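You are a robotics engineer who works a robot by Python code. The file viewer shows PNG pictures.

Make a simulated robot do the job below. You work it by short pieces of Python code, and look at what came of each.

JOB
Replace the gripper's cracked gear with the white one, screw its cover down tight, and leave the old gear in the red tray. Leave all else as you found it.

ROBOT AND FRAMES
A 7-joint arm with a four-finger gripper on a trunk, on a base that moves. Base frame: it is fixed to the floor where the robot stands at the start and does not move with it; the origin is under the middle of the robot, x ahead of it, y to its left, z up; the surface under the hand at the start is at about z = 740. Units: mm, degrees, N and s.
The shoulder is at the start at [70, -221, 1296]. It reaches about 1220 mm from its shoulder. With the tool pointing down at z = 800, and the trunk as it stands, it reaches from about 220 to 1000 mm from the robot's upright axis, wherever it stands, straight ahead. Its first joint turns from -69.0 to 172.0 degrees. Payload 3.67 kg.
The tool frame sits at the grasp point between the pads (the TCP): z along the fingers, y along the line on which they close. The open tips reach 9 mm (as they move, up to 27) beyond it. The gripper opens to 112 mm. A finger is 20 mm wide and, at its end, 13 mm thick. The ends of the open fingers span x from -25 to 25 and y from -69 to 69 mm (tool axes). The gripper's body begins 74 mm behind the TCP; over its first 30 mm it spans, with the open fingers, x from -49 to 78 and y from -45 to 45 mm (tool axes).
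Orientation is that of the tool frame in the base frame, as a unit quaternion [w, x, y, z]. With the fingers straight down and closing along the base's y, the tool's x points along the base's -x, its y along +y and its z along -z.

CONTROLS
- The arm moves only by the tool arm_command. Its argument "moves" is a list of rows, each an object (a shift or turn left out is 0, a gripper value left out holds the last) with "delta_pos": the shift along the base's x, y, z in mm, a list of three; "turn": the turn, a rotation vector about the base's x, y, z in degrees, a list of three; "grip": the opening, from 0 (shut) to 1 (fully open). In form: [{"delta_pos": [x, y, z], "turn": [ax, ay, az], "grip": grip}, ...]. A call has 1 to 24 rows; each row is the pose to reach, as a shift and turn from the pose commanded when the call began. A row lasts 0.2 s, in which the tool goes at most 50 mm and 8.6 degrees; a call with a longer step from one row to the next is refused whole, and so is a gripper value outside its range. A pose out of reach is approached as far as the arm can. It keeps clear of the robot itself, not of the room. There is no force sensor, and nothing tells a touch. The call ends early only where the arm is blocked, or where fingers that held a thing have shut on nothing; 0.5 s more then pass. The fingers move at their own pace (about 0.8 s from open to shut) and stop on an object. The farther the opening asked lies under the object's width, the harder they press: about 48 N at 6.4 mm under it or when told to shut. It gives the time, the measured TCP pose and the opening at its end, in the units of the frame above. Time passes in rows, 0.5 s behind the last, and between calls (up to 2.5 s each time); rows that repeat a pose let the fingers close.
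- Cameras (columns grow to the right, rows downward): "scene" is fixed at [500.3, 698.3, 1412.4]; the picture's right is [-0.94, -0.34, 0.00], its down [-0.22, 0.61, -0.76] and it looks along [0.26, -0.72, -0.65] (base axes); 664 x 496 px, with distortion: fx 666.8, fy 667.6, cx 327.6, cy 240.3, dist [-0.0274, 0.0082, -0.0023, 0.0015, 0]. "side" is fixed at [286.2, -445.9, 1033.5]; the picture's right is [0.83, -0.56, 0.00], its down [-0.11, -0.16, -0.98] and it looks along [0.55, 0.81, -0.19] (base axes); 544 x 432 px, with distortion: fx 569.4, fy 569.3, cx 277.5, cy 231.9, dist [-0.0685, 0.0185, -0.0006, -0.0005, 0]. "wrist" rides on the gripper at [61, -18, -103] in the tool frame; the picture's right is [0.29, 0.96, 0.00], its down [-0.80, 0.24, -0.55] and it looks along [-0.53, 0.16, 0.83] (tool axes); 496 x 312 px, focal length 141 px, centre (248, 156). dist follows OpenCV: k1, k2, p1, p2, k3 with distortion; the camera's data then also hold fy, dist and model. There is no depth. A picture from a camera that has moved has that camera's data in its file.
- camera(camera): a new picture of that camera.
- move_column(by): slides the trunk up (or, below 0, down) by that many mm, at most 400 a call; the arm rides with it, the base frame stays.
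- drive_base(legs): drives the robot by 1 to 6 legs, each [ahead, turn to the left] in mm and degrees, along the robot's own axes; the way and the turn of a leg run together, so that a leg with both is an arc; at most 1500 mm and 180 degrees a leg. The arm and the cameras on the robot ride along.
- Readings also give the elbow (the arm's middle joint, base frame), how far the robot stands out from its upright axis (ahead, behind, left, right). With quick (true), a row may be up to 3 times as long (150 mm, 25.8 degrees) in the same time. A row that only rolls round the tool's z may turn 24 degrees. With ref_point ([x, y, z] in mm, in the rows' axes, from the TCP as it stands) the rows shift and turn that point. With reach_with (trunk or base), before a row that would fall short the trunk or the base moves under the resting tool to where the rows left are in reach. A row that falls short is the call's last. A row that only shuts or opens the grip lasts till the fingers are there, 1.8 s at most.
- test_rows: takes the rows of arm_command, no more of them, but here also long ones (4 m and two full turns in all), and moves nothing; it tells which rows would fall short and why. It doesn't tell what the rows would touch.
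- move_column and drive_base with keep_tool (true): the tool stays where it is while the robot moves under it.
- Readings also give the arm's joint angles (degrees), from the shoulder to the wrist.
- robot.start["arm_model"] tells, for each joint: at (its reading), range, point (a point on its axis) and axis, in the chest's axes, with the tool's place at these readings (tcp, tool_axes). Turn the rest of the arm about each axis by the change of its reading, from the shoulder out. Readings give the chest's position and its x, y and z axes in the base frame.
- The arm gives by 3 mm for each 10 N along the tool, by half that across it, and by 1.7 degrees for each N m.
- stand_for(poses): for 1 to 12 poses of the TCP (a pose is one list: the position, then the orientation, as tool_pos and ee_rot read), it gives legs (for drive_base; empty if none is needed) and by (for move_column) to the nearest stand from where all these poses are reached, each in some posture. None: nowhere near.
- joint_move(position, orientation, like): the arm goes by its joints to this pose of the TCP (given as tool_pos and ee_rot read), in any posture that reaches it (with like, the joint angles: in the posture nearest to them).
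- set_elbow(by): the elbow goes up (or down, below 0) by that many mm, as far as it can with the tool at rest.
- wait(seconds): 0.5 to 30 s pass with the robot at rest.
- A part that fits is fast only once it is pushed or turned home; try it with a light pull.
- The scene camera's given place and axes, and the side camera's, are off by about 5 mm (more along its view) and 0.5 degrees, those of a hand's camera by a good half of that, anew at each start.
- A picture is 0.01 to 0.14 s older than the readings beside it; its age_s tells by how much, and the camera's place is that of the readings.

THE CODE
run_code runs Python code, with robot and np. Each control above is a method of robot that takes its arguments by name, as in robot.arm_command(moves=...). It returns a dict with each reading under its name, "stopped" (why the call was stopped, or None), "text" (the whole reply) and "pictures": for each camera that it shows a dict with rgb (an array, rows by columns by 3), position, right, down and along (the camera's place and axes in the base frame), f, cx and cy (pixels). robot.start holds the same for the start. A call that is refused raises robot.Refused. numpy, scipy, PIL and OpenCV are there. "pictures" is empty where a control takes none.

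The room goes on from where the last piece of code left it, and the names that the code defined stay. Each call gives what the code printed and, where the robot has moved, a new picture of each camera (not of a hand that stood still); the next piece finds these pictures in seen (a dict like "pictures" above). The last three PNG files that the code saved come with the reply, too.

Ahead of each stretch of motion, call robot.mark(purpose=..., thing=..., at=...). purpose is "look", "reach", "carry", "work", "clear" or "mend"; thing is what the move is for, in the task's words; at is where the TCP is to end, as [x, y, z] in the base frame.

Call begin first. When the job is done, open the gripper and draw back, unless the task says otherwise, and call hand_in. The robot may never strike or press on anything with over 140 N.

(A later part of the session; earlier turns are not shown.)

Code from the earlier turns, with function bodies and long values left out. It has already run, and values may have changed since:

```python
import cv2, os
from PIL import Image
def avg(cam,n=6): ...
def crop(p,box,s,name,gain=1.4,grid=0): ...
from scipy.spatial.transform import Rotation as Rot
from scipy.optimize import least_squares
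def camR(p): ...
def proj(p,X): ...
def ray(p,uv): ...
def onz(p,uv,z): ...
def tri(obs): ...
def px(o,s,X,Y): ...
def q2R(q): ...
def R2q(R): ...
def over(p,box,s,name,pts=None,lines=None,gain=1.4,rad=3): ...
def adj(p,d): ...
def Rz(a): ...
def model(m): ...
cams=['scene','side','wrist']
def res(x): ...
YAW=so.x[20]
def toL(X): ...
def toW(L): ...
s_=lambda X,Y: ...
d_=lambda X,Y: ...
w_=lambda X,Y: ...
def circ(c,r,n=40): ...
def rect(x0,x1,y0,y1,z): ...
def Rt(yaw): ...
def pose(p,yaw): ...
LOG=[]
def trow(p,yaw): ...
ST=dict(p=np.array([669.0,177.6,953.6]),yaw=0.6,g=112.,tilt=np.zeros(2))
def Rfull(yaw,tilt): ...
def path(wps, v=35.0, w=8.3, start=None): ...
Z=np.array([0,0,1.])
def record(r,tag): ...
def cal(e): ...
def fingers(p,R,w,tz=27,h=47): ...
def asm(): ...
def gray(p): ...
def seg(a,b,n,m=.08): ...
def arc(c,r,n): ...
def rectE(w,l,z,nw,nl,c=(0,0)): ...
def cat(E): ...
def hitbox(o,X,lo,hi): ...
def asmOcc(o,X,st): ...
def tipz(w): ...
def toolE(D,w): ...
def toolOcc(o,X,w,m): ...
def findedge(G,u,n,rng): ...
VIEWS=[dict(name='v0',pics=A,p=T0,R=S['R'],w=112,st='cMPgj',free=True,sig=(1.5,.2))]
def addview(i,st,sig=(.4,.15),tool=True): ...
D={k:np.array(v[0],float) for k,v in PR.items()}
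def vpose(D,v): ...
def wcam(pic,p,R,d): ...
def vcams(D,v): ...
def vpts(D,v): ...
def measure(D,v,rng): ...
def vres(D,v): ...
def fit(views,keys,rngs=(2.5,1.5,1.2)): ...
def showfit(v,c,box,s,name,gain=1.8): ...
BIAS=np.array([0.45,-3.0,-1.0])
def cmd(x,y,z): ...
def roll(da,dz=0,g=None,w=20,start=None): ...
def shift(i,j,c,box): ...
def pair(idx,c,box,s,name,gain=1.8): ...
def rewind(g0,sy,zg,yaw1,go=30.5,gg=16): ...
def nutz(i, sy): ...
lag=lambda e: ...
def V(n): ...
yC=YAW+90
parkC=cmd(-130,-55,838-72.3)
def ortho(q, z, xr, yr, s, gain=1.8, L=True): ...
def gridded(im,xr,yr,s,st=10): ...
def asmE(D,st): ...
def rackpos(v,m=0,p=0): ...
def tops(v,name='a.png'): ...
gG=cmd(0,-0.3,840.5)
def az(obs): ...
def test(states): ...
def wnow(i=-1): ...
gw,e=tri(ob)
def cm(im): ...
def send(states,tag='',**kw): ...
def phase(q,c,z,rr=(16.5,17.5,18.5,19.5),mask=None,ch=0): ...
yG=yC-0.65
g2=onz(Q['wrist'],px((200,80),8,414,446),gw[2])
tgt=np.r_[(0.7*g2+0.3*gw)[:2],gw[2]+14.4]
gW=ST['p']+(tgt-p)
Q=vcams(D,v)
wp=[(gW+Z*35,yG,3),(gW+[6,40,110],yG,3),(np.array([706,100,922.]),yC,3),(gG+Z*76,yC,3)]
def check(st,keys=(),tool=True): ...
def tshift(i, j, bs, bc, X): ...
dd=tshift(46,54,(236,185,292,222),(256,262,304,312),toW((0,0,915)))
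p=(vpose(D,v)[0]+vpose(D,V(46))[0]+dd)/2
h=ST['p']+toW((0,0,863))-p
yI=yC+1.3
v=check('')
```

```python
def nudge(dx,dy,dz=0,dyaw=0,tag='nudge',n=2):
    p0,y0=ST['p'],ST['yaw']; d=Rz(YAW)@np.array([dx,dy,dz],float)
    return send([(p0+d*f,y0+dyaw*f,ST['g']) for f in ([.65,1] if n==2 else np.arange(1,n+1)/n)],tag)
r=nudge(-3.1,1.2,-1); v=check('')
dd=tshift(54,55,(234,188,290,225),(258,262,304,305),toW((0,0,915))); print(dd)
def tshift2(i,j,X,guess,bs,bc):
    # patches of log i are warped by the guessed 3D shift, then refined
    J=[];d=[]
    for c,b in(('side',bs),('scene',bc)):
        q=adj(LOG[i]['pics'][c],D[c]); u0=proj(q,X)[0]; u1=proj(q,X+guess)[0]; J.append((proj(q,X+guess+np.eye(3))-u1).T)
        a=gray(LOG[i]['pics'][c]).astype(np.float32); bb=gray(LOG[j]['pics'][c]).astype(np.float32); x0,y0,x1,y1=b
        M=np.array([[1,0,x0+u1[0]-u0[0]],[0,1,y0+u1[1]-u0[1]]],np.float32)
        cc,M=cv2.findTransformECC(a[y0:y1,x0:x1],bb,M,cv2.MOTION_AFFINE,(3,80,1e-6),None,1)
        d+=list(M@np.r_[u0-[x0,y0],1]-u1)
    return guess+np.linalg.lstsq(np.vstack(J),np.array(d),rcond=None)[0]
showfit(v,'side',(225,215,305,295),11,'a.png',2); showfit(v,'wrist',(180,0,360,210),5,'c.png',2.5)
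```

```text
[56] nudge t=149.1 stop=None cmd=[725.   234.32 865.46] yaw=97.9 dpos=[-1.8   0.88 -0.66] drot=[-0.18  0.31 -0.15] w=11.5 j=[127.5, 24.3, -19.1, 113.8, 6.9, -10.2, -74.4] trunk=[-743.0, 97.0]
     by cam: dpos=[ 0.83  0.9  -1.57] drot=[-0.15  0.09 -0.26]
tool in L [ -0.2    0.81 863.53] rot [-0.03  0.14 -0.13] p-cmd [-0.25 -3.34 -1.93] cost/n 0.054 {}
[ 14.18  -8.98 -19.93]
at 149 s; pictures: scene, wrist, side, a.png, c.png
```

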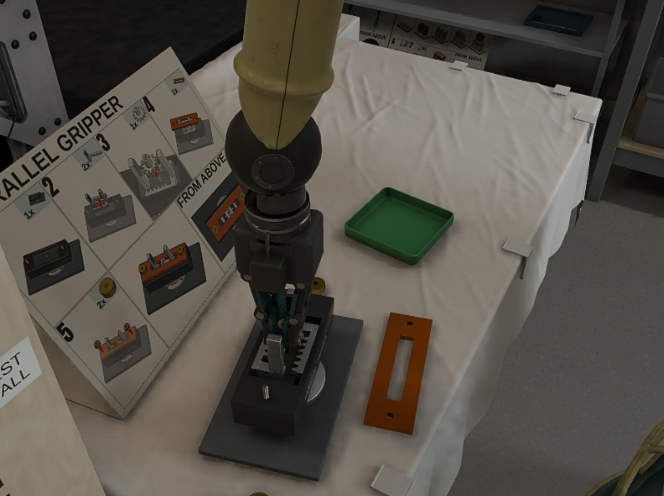

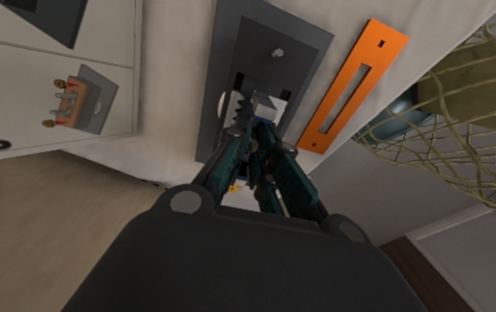

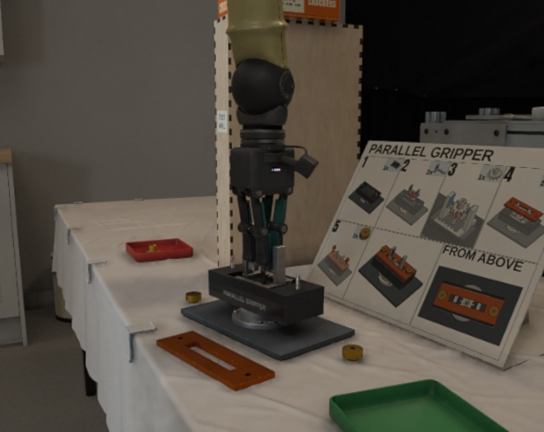

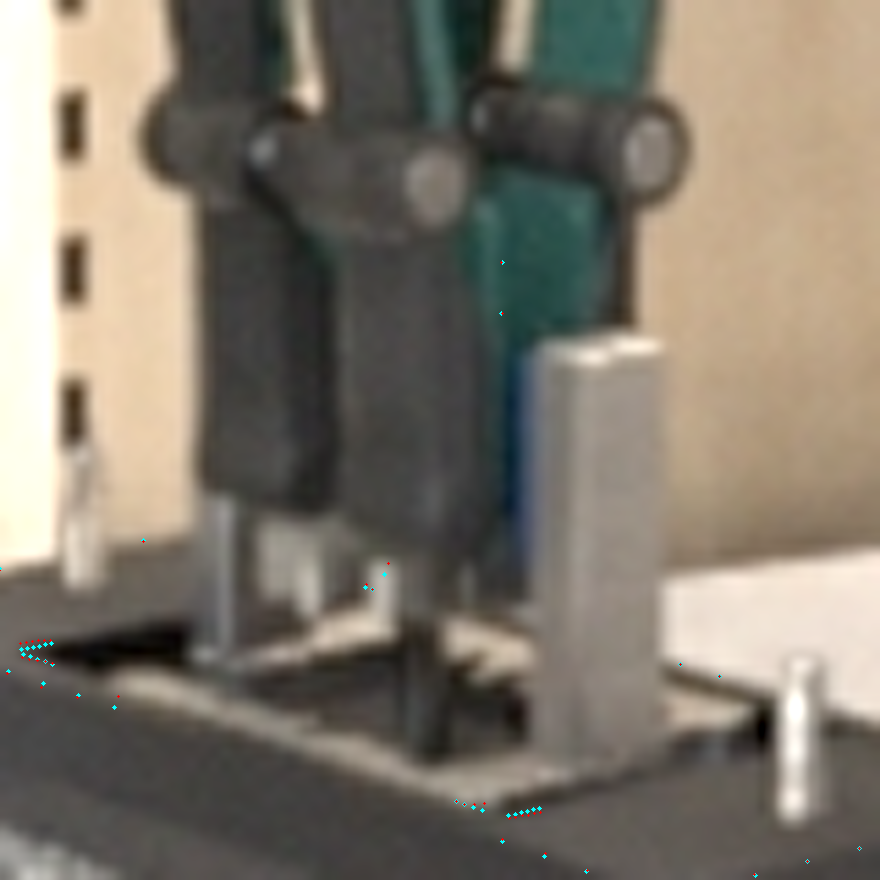

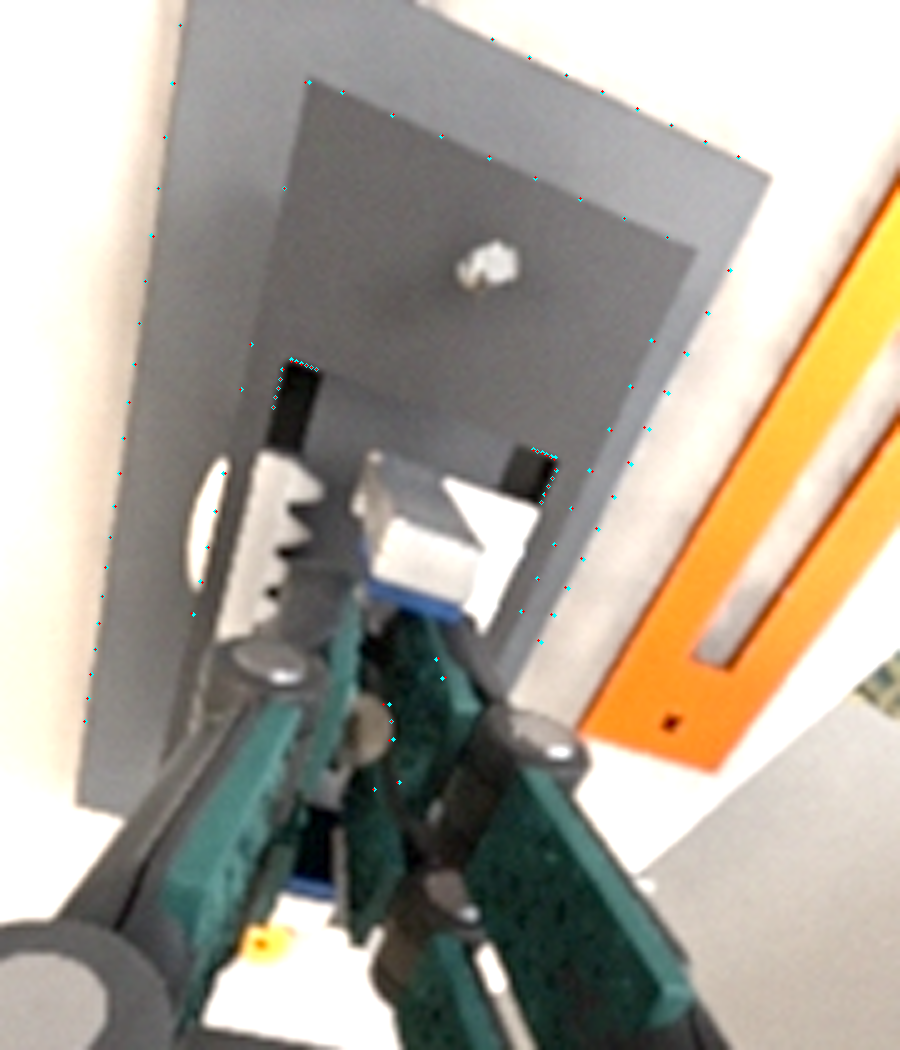

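```python
p0=ST['p']; d=Rz(YAW)@np.array([.1,-.5,0])
r=send([(p0+d+Z*z,yI,3) for z in(-2,-4.5,-7,-9.5)],'onto pin'); v=check(''); print(rackpos(v,-3.2,3.2))
print(tshift(56,57,(234,150,296,205),(245,215,300,275),toW((0,0,940)))@Rz(YAW))
pair([-2,-1],'side',(225,215,305,295),8,'a.png',2); tops(v,'b.png')
```

```text
[57] onto pin t=150.4 stop=None cmd=[725.16 233.83 855.96] yaw=97.9 dpos=[-2.16 -1.73 -0.06] drot=[-0.01  0.16 -0.15] w=11.5 j=[126.6, 24.8, -18.6, 113.5, 6.7, -9.5, -74.4] trunk=[-743.0, 97.0]
     by cam: dpos=[ 1.1  -1.77  0.86] drot=[-0.03  0.11 -0.33]
tool in L [ -0.31  -0.29 854.78] rot [ 0.1   0.12 -0.14] p-cmd [-0.39 -3.96 -1.18] cost/n 0.052 {}
{'M-': -3.6, 'P-': 3.3, 'M+': -3.2, 'P+': 3.6}
[-0.37 -0.62 -9.32]
at 150 s; pictures: scene, wrist, side, a.png, b.png
```

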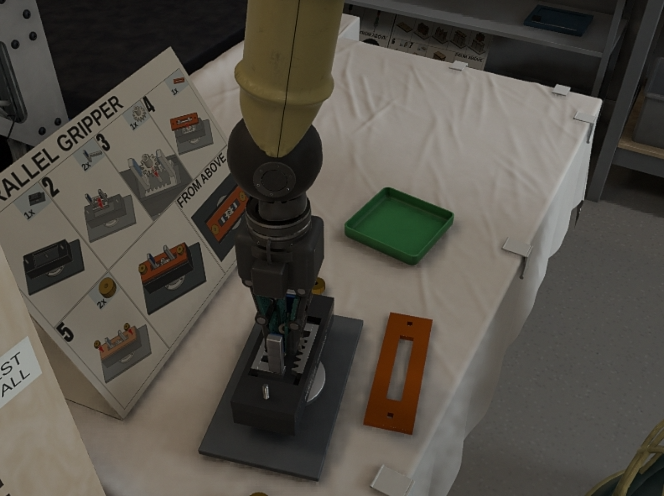

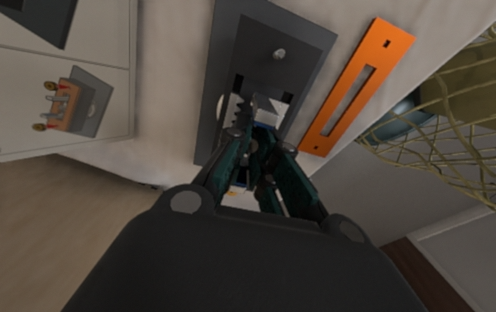

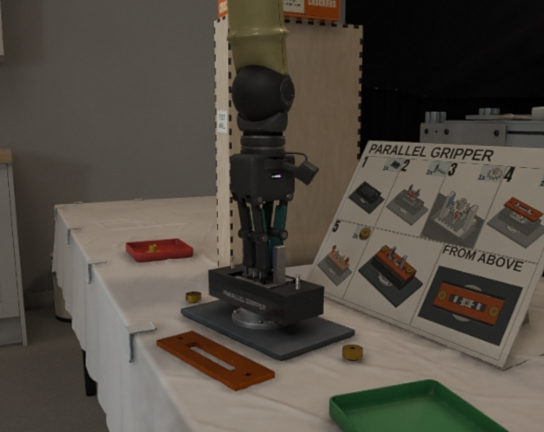

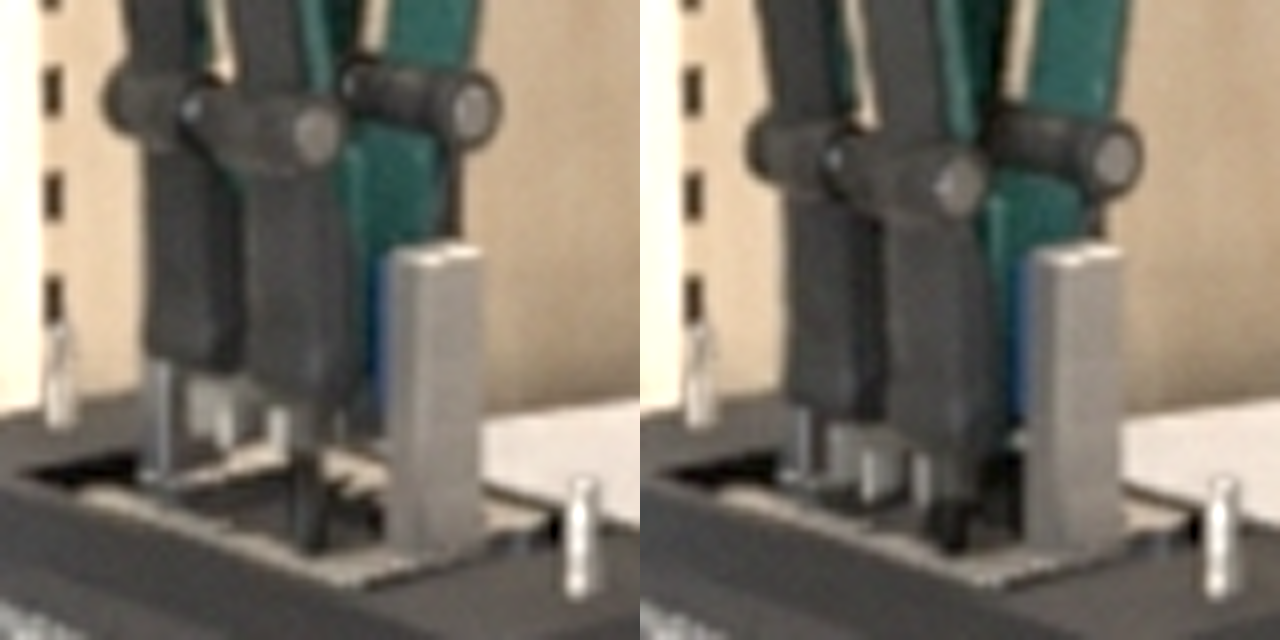

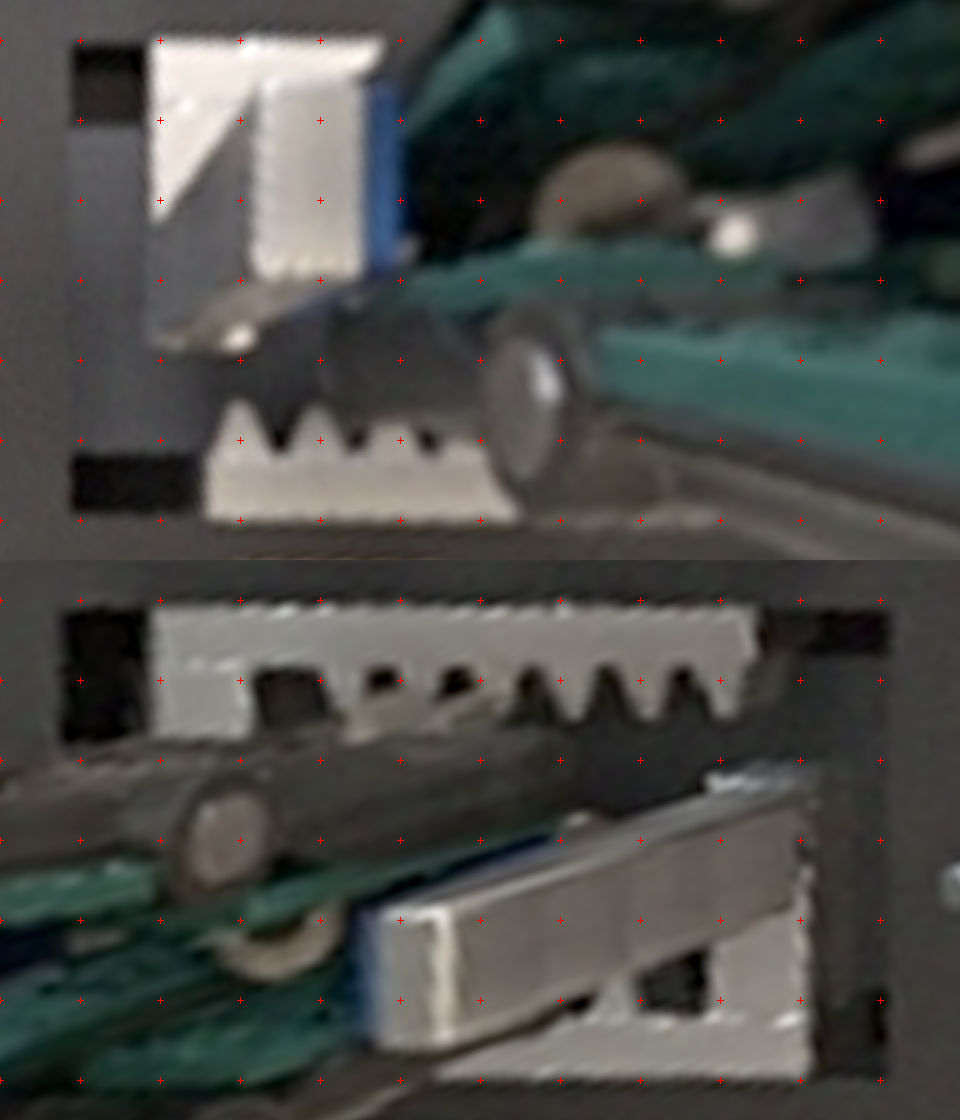

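```python
p0=ST['p']; d=Rz(YAW)@np.array([.3,.2,0])
r=send([(p0+d+Z*z,yI,3) for z in(-3,-6,-8.5,-11)],'into mesh'); v=check(''); print(rackpos(v,-3.2,3.2))
print(tshift(57,58,(234,157,296,212),(245,222,300,280),toW((0,0,930)))@Rz(YAW))
pair([-2,-1],'side',(225,215,305,295),8,'a.png',2); tops(v,'b.png')
```

```text
[58] into mesh t=151.5 stop=None cmd=[725.43 234.07 844.96] yaw=97.9 dpos=[-0.03  0.03 -1.16] drot=[-0.26  0.23 -0.15] w=11.5 j=[125.0, 25.2, -17.9, 112.7, 6.6, -9.0, -74.2] trunk=[-743.0, 97.0]
     by cam: dpos=[ 0.62 -1.76 -2.53] drot=[-0.21  0.29 -0.24]
tool in L [  0.06   0.36 841.58] rot [-0.06  0.23 -0.15] p-cmd [-0.37 -3.51 -3.38] cost/n 0.049 {}
{'M-': -3.65, 'P-': 3.45, 'M+': -3.15, 'P+': 3.7}
[  0.26   1.53 -14.05]
at 152 s; pictures: scene, wrist, side, a.png, b.png
```

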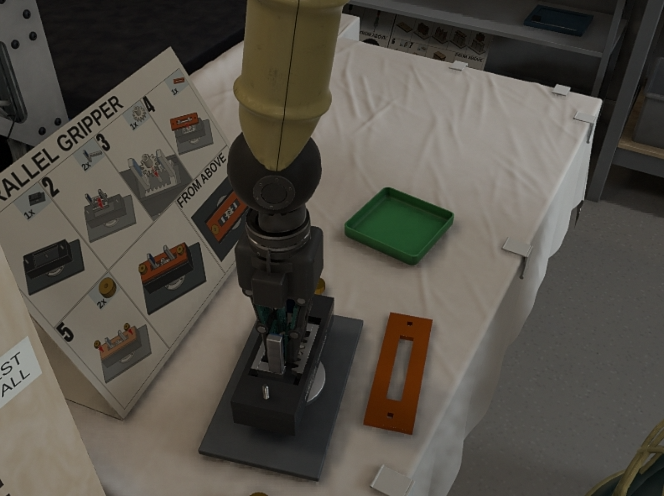

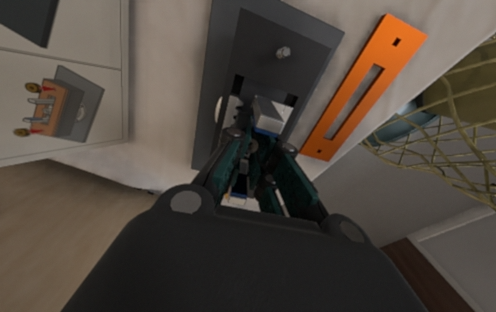

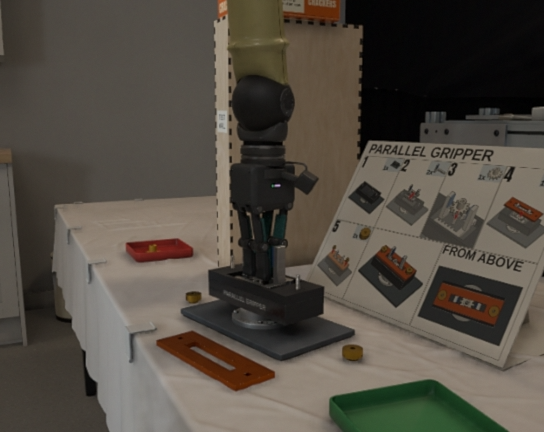

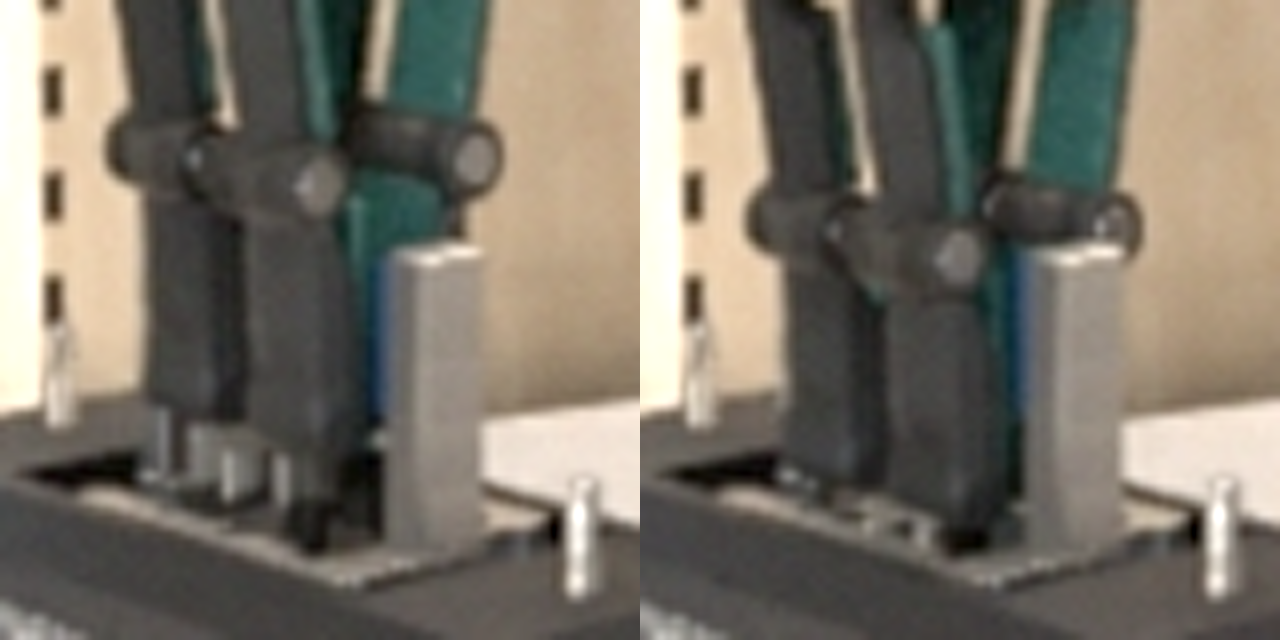

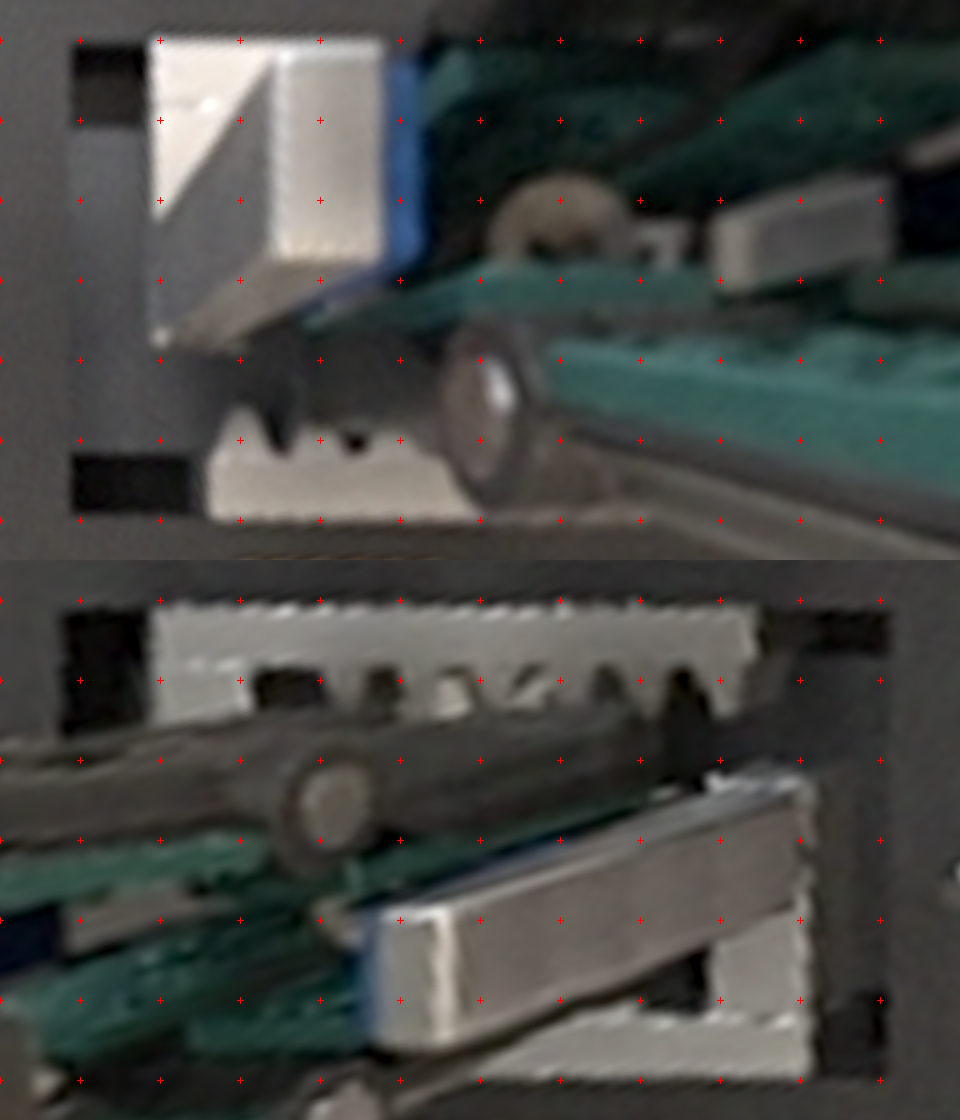

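```python
p0=ST['p']; d=Rz(YAW)@np.array([0,-.3,0])
robot.mark(purpose='work',thing="the white gear",at=list(p0-Z*7))
r=send([(p0+d+Z*z,yI,3) for z in(-3,-5.5,-7.5)],'press gear'); v=check('g',['gz']); print(rackpos(v,-3.2,3.2))
print('vs old seat',tshift(45,-1,(234,165,296,220),(245,228,300,285),toW((0,0,920)))@Rz(YAW))
r=send([(p0+d-Z*4.5,yI-4,3),(p0+d-Z*4,yI-7.5,3),(p0+d-Z*4,yI-9,3)],'close jaws'); v=check('g'); print(rackpos(v,-1.5,1.5))
pair([45,-2,-1],'side',(225,235,295,295),6.5,'a.png',2); tops(v,'b.png')
```

```text
[59] press gear t=152.3 stop=None cmd=[725.47 233.77 837.46] yaw=97.9 dpos=[-1.47 -0.27  3.84] drot=[-0.01  0.16 -0.15] w=11.5 j=[124.8, 25.5, -17.8, 112.5, 6.5, -8.7, -74.3] trunk=[-743.0, 97.0]
     by cam: dpos=[-1.   -0.98  3.49] drot=[-0.09  0.08 -0.17]
tool in L [ -0.06   0.12 839.69] rot [ 0.05  0.04 -0.09] p-cmd [-0.5  -3.46  2.23] cost/n 0.049 {'gz': 826.0}
{'M-': -3.6, 'P-': 3.45, 'M+': -3.15, 'P+': 3.75}
vs old seat [-0.8  -0.15 -1.49]
[60] close jaws t=153.2 stop=None cmd=[725.47 233.77 840.96] yaw=88.9 dpos=[-1.47 -2.67  0.24] drot=[-0.08  0.24  0.17] w=11.5 j=[124.8, 25.0, -18.2, 112.7, 10.5, -8.7, -69.2] trunk=[-743.0, 97.0]
     by cam: dpos=[-0.76 -1.17  0.9 ] drot=[-0.08  0.16  0.04]
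tool in L [  0.16  -0.62 839.92] rot [0.07 0.11 0.23] p-cmd [-0.2  -4.17 -1.04] cost/n 0.05 {}
{'M-': -2.45, 'P-': 1.55, 'M+': -1.85, 'P+': 1.7}
at 153 s; pictures: scene, wrist, side, a.png, b.png
```

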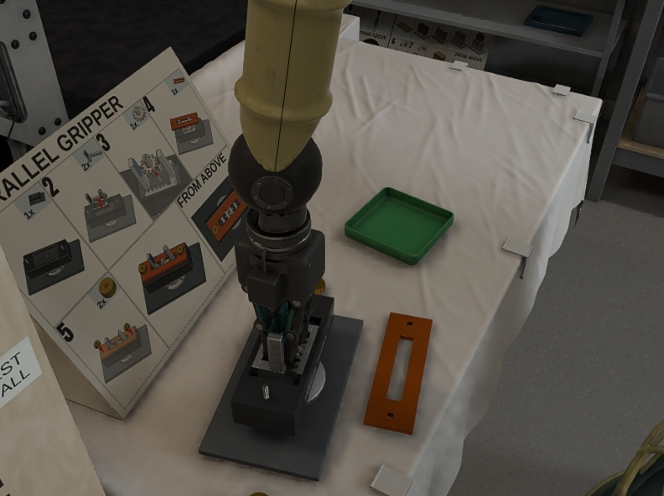

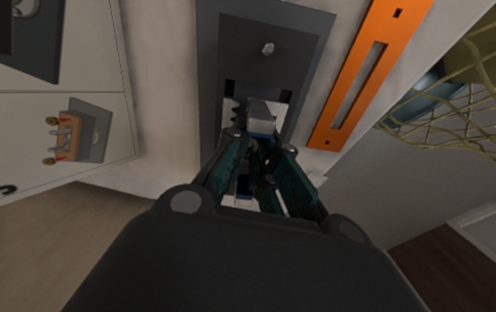

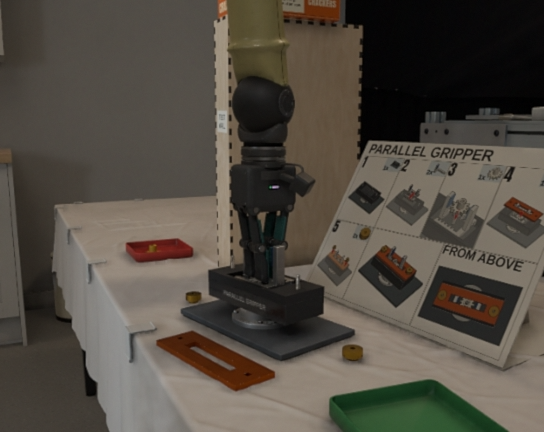

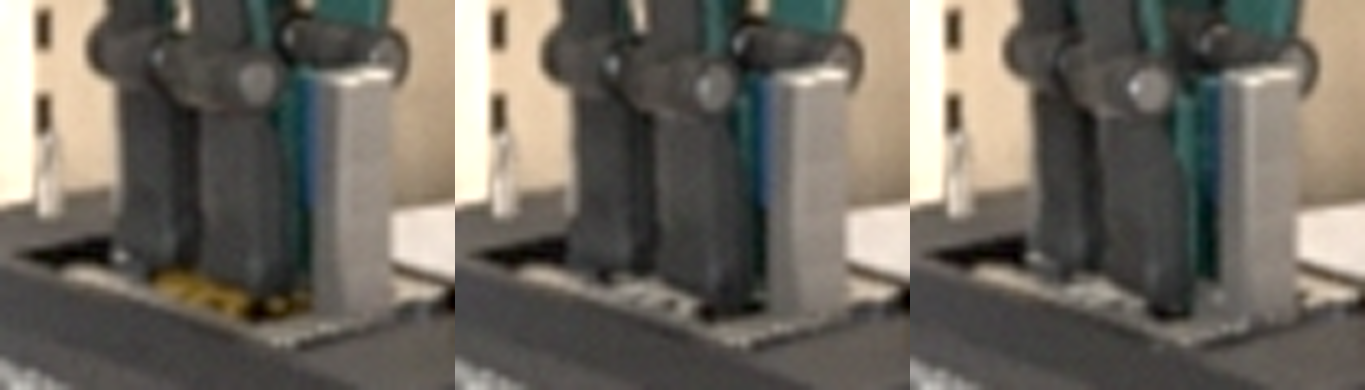

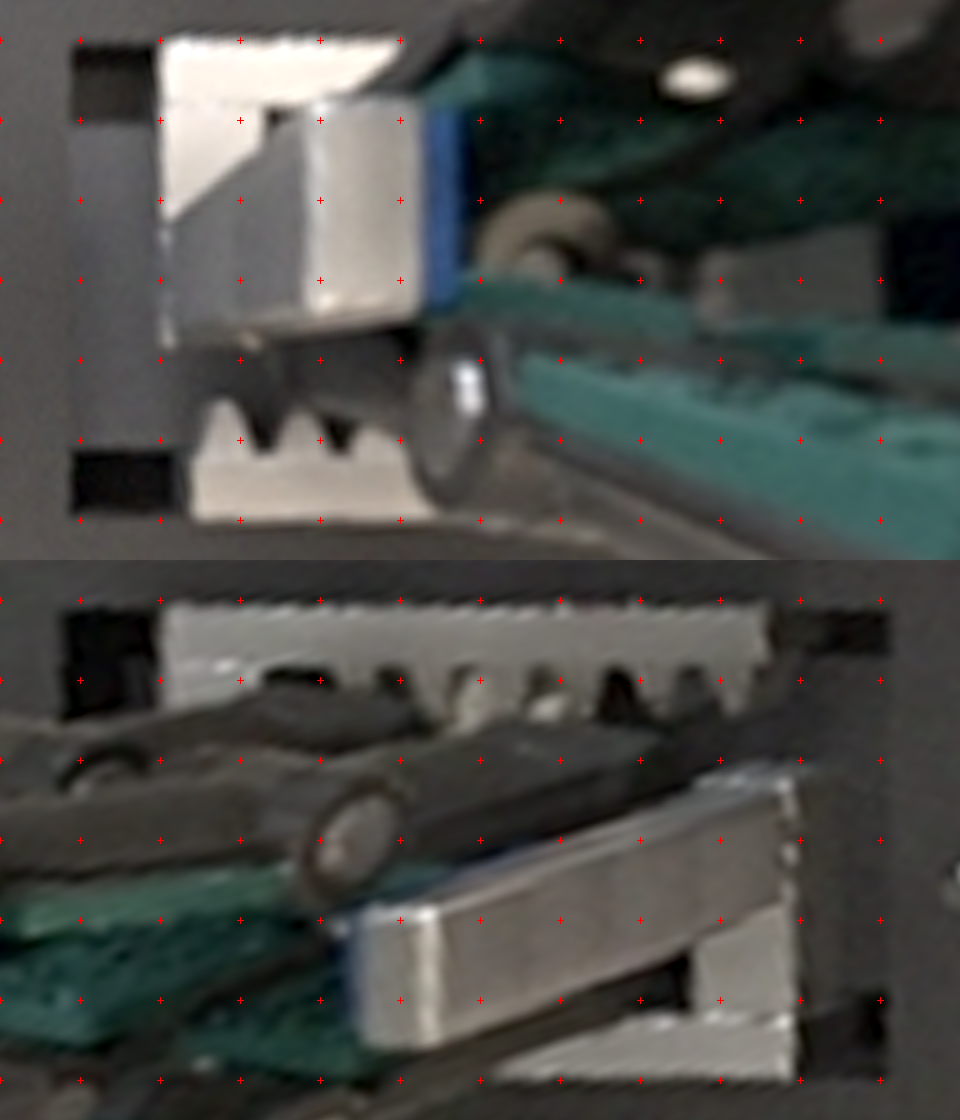

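```python
dB=np.array([-.8,-.9,-.2]); BIAS=BIAS+dB
p0=ST['p']; y=ST['yaw']
robot.mark(purpose='clear',thing="the white gear",at=list(p0+Z*62))
r=send([(p0,y,27),(p0+Z*10,yC-2,27),(p0+Z*36,yC,27),(p0+Z*62,yC,27)],'release white'); v=check('g',['gz']); tops(v,'b.png')
pC=parkC-dB
robot.mark(purpose='reach',thing="the cover",at=list(pC))
r=send(path([(cmd(-55,-22,903),yC,45),(cmd(-118,-50,870),yC,66),(pC+Z*50,yC,69),(pC+Z*5,yC,69)],v=32)+[(pC,yC,69)],'at cover'); v=check('g',['gz']); print(rackpos(v,-2,2))
def coverpose(v,guess):
    # pose of the cover's top face in the assembly's frame, from edges in all cameras
    Q=vcams(D,v); p,R=vpose(D,v); X,T=cat(rectE(D['cw'],D['cl'],0,12,26)+rectE(D['sw'],D['sl'],0,4,14)); x=np.array(guess,float)
    def Wd(x): Rr=Rot.from_rotvec(x[3:],degrees=True).as_matrix(); return toW(X@Rr.T+x[:3]),T@Rr.T@Rz(YAW).T
    for rg in(3,2,1.5,1.2):
        Xw,Tw=Wd(x); M={}
        for c,q in Q.items():
            u=proj(q,Xw); t=proj(q,Xw+Tw*.1)-u; t/=np.linalg.norm(t,axis=1)[:,None]; n=np.c_[t[:,1],-t[:,0]]
            ok=~toolOcc((q['position']-p)@R,(Xw-p)@R,v['w'],2.0)&~asmOcc(toL(q['position']),toL(Xw),'')&(u.min(1)>4); m,s=findedge(gray(q),u,n,rg); ok&=s>3; M[c]=(ok,m[ok],n[ok])
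        f=lambda y:np.r_[np.concatenate([((proj(Q[c],Wd(y)[0][ok])-m)*n).sum(1)/.35 for c,(ok,m,n) in M.items()]),(y-guess)/[3,3,2,1,1,2]]
        x=least_squares(f,x,loss='cauchy').x
    Rr=Rz(YAW)@Rot.from_rotvec(x[3:],degrees=True).as_matrix()
    print('cover in L',x,' in tool',(toW(x[:3])-p)@R); return x
coverpose(V(32),(0,0,819,0,0,0)); coverpose(V(33),(0,0,887,0,0,0)); xc=coverpose(v,(-130,-56,745.5,0,0,0))
pair([34,-1],'scene',(245,280,330,400),7,'a.png'); pair([31,-1],'wrist',(170,0,350,220),3.5,'c.png')
```

```text
[61] release white t=154.7 stop=None cmd=[725.47 233.77 902.96] yaw=96.6 dpos=[-3.27 -3.07 -0.16] drot=[-0.01  0.16 -0.07] w=26.5 j=[131.7, 22.7, -21.2, 115.9, 8.7, -12.3, -75.1] trunk=[-743.0, 97.0]
     by cam: dpos=[-2.6  -1.22 -0.78] drot=[-0.06  0.08 -0.25]
tool in L [ -2.39  -1.28 900.49] rot [ 0.01 -0.02 -0.07] p-cmd [-2.66 -5.12 -2.47] cost/n 0.07 {'gz': 825.66}
[62] at cover t=157.1 stop=None cmd=[602.52 164.62 766.9 ] yaw=96.6 dpos=[-1.02  0.58  1.7 ] drot=[-0.09  0.08 -0.07] w=66.9 j=[117.0, 29.8, -12.5, 125.0, 7.6, 11.8, -75.4] trunk=[-743.0, 97.0]
     by cam: dpos=[-0.48  0.11  0.7 ] drot=[-0.01  0.03 -0.23]
tool in L [-129.67  -53.69  765.66] rot [ 0.1  -0.16  0.03] p-cmd [-0.17 -2.56 -1.24] cost/n 0.051 {'gz': 825.77}
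{'M-': -1.9, 'P-': -3.1, 'M+': -1.65, 'P+': 1.15}
cover in L [ -0.17  -0.   818.79  -0.07  -0.06   0.18]  in tool [ 1.27  0.17 18.5 ]
cover in L [  0.09  -0.26 887.06  -0.37   0.46   0.03]  in tool [ 0.74  0.15 17.79]
cover in L [-130.14  -55.96  743.93   -0.46    0.71   -0.29]  in tool [ 2.31  0.54 21.73]
at 157 s; pictures: scene, wrist, side, b.png, a.png, c.png
```

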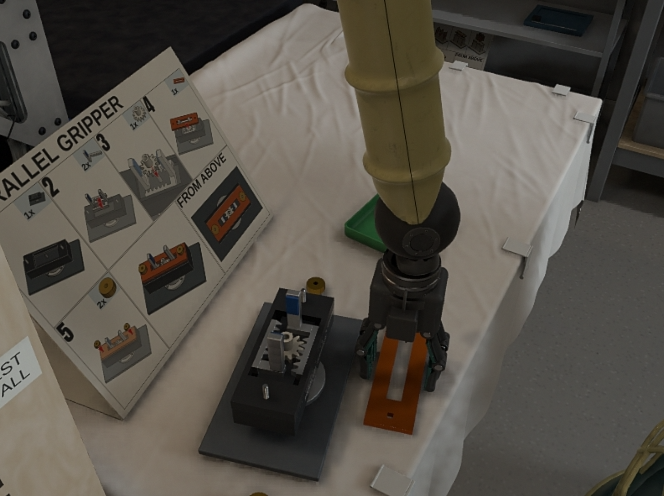

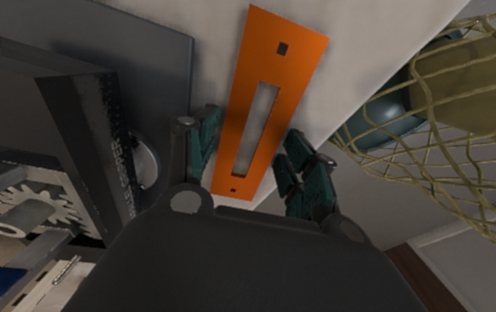

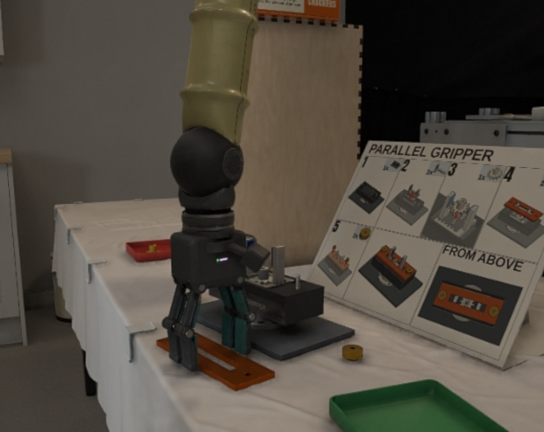

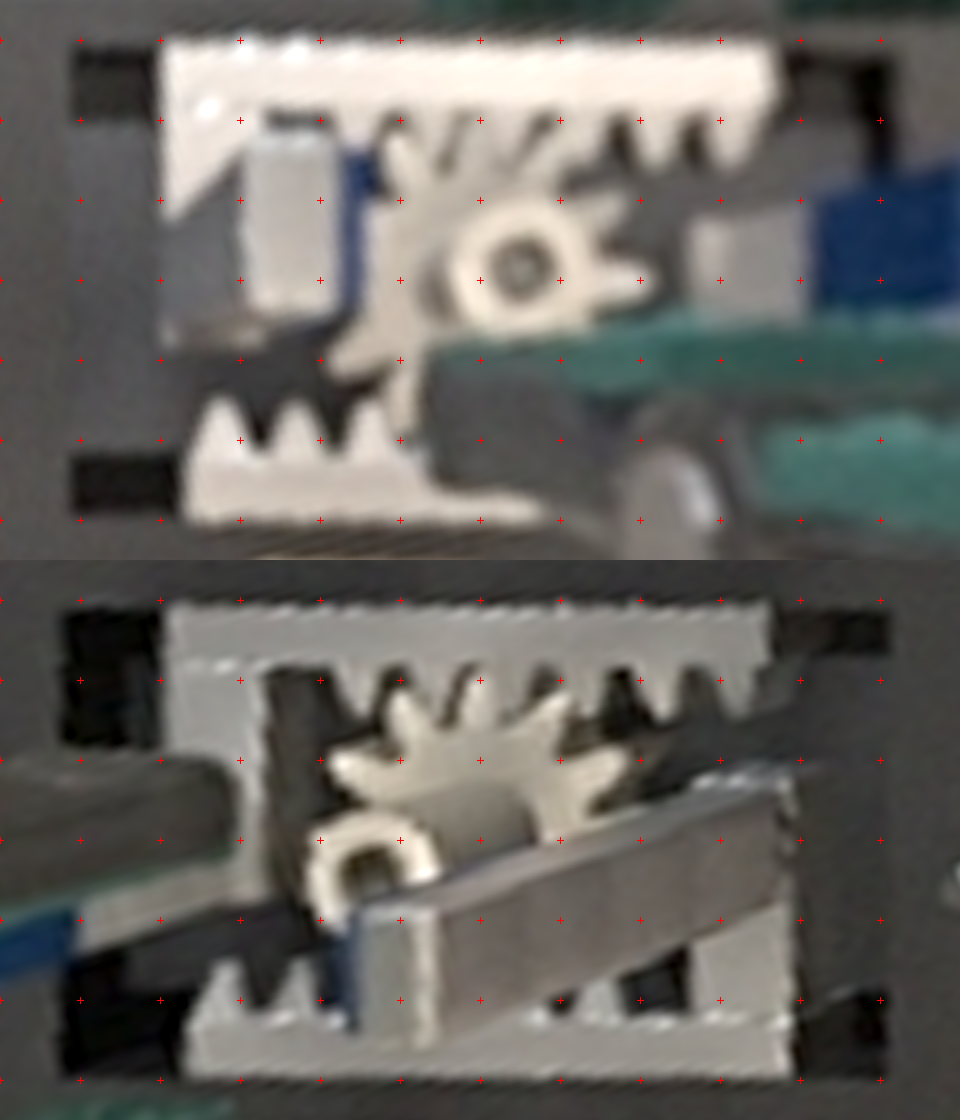

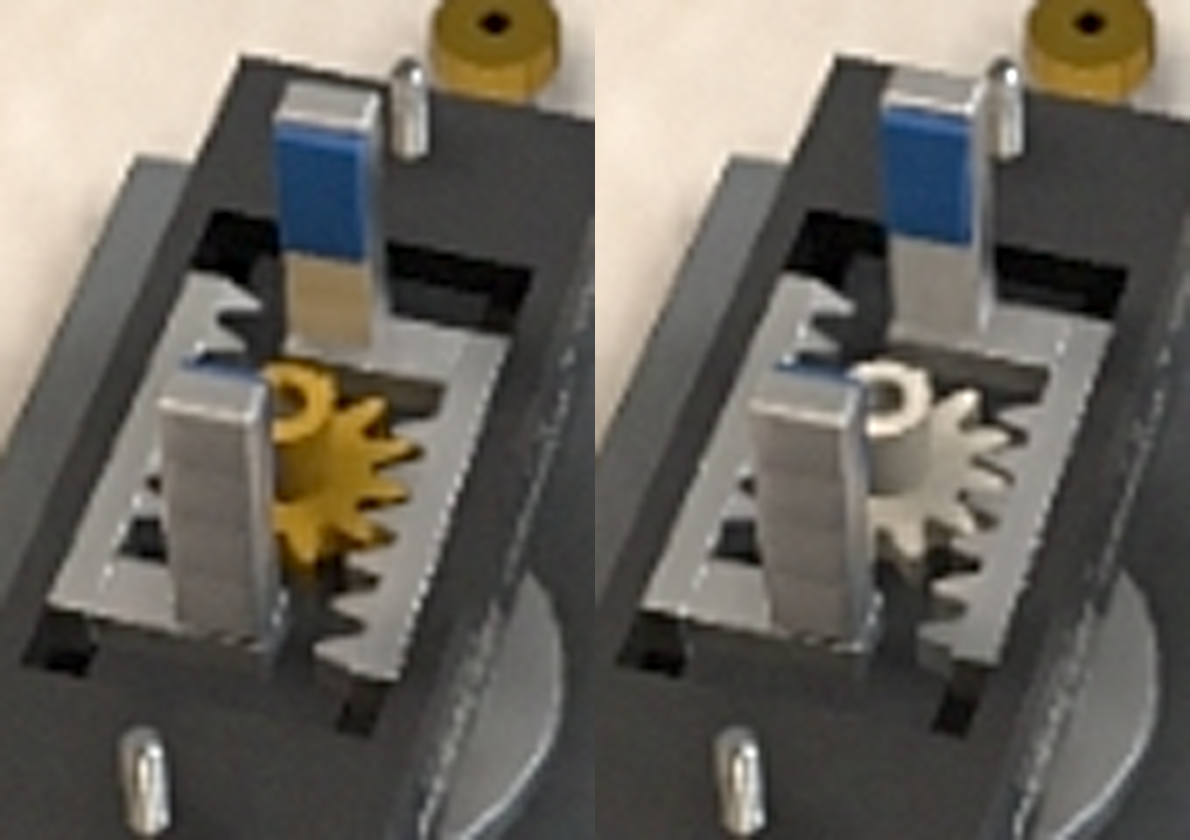

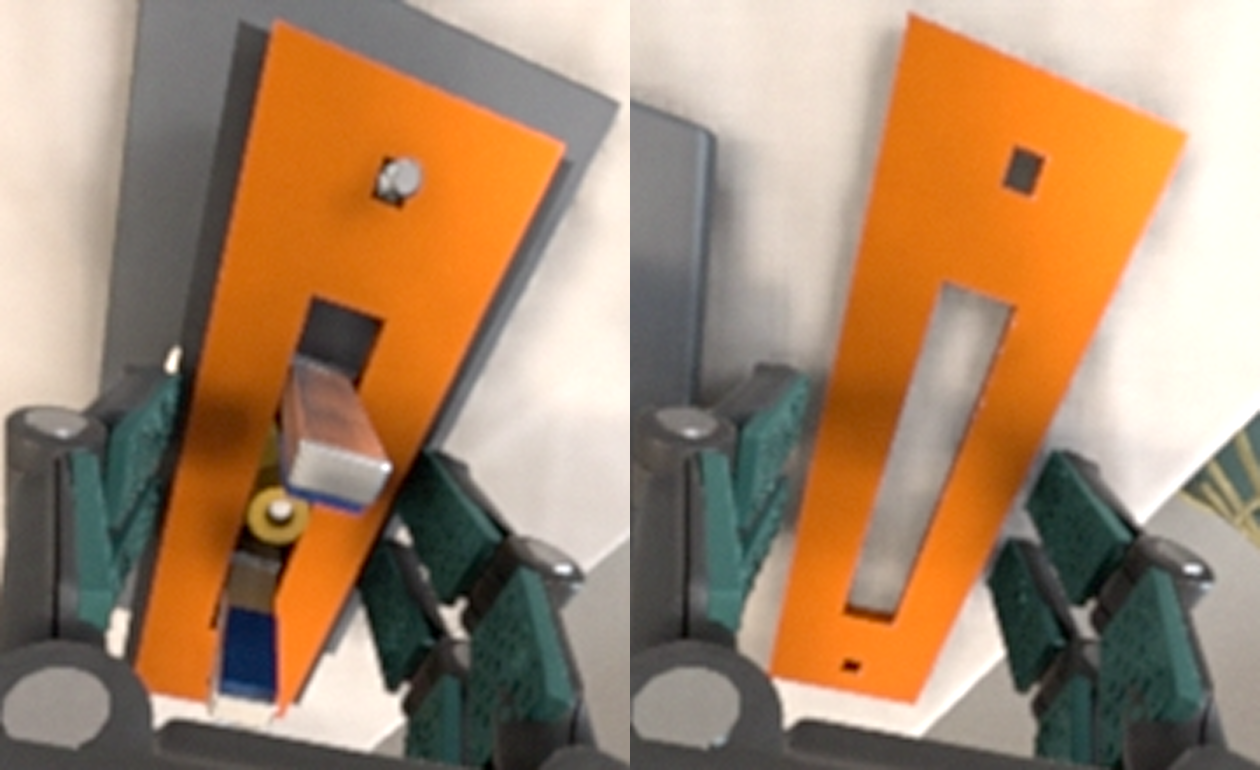

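```python
p1=ST['p']+Rz(YAW)@np.array([-.4,-1.5,-2.8])
r=send([(p1,yC,69),(p1,yC,50)],'grasp cover'); v=check('g'); coverpose(v,(-130,-56,745,0,0,0))
robot.mark(purpose='carry',thing="the cover",at=list(cmd(0,0,838)))
hC=cmd(0,0.8,897)
r=send(path([(p1+Z*50,yC,50),(cmd(-118,-50,875),yC,50),(cmd(-65,-25,910),yC,50),(cmd(-6,-1,908),yC,50),(hC+Z*3,yC,50)],v=30)+[(hC,yC,50)],'over jaws'); v=check('g'); xc=coverpose(v,(0,0,879,0,0,0))
pair([33,-1],'side',(200,190,335,310),5,'a.png'); pair([33,-1],'wrist',(170,0,350,220),3.5,'c.png'); pair([-1],'scene',(210,250,350,440),6,'b.png')
```

```text
[63] grasp cover t=157.7 stop=None cmd=[602.29 163.08 764.1 ] yaw=96.6 dpos=[0.11 0.42 1.5 ] drot=[ 0.    0.   -0.07] w=58.0 j=[116.7, 30.2, -12.5, 124.9, 7.3, 12.1, -75.5] trunk=[-743.0, 97.0]
     by cam: dpos=[1.43 0.45 1.77] drot=[ 0.1  -0.06 -0.25]
tool in L [-128.83  -56.52  762.62] rot [-0.03 -0.26  0.07] p-cmd [ 1.21 -3.74 -1.48] cost/n 0.055 {}
cover in L [-128.83  -56.51  744.18   -0.21    0.93   -0.27]  in tool [-0.03  0.08 18.45]
[64] over jaws t=160.6 stop=None cmd=[725.3  234.89 898.2 ] yaw=96.6 dpos=[-1.5  -0.29  0.  ] drot=[ 0.    0.   -0.07] w=58.0 j=[131.0, 22.8, -21.0, 115.2, 8.8, -12.2, -75.1] trunk=[-743.0, 97.0]
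     by cam: dpos=[ 0.82 -1.45 -0.48] drot=[ 0.04 -0.05 -0.27]
tool in L [  1.52   0.33 895.32] rot [ 0.1  -0.08 -0.11] p-cmd [ 1.22 -4.19 -2.88] cost/n 0.068 {}
cover in L [  1.39  -0.4  876.36  -0.38   0.23   0.05]  in tool [ 0.76  0.16 18.96]
at 161 s; pictures: scene, wrist, side, a.png, c.png, b.png
```

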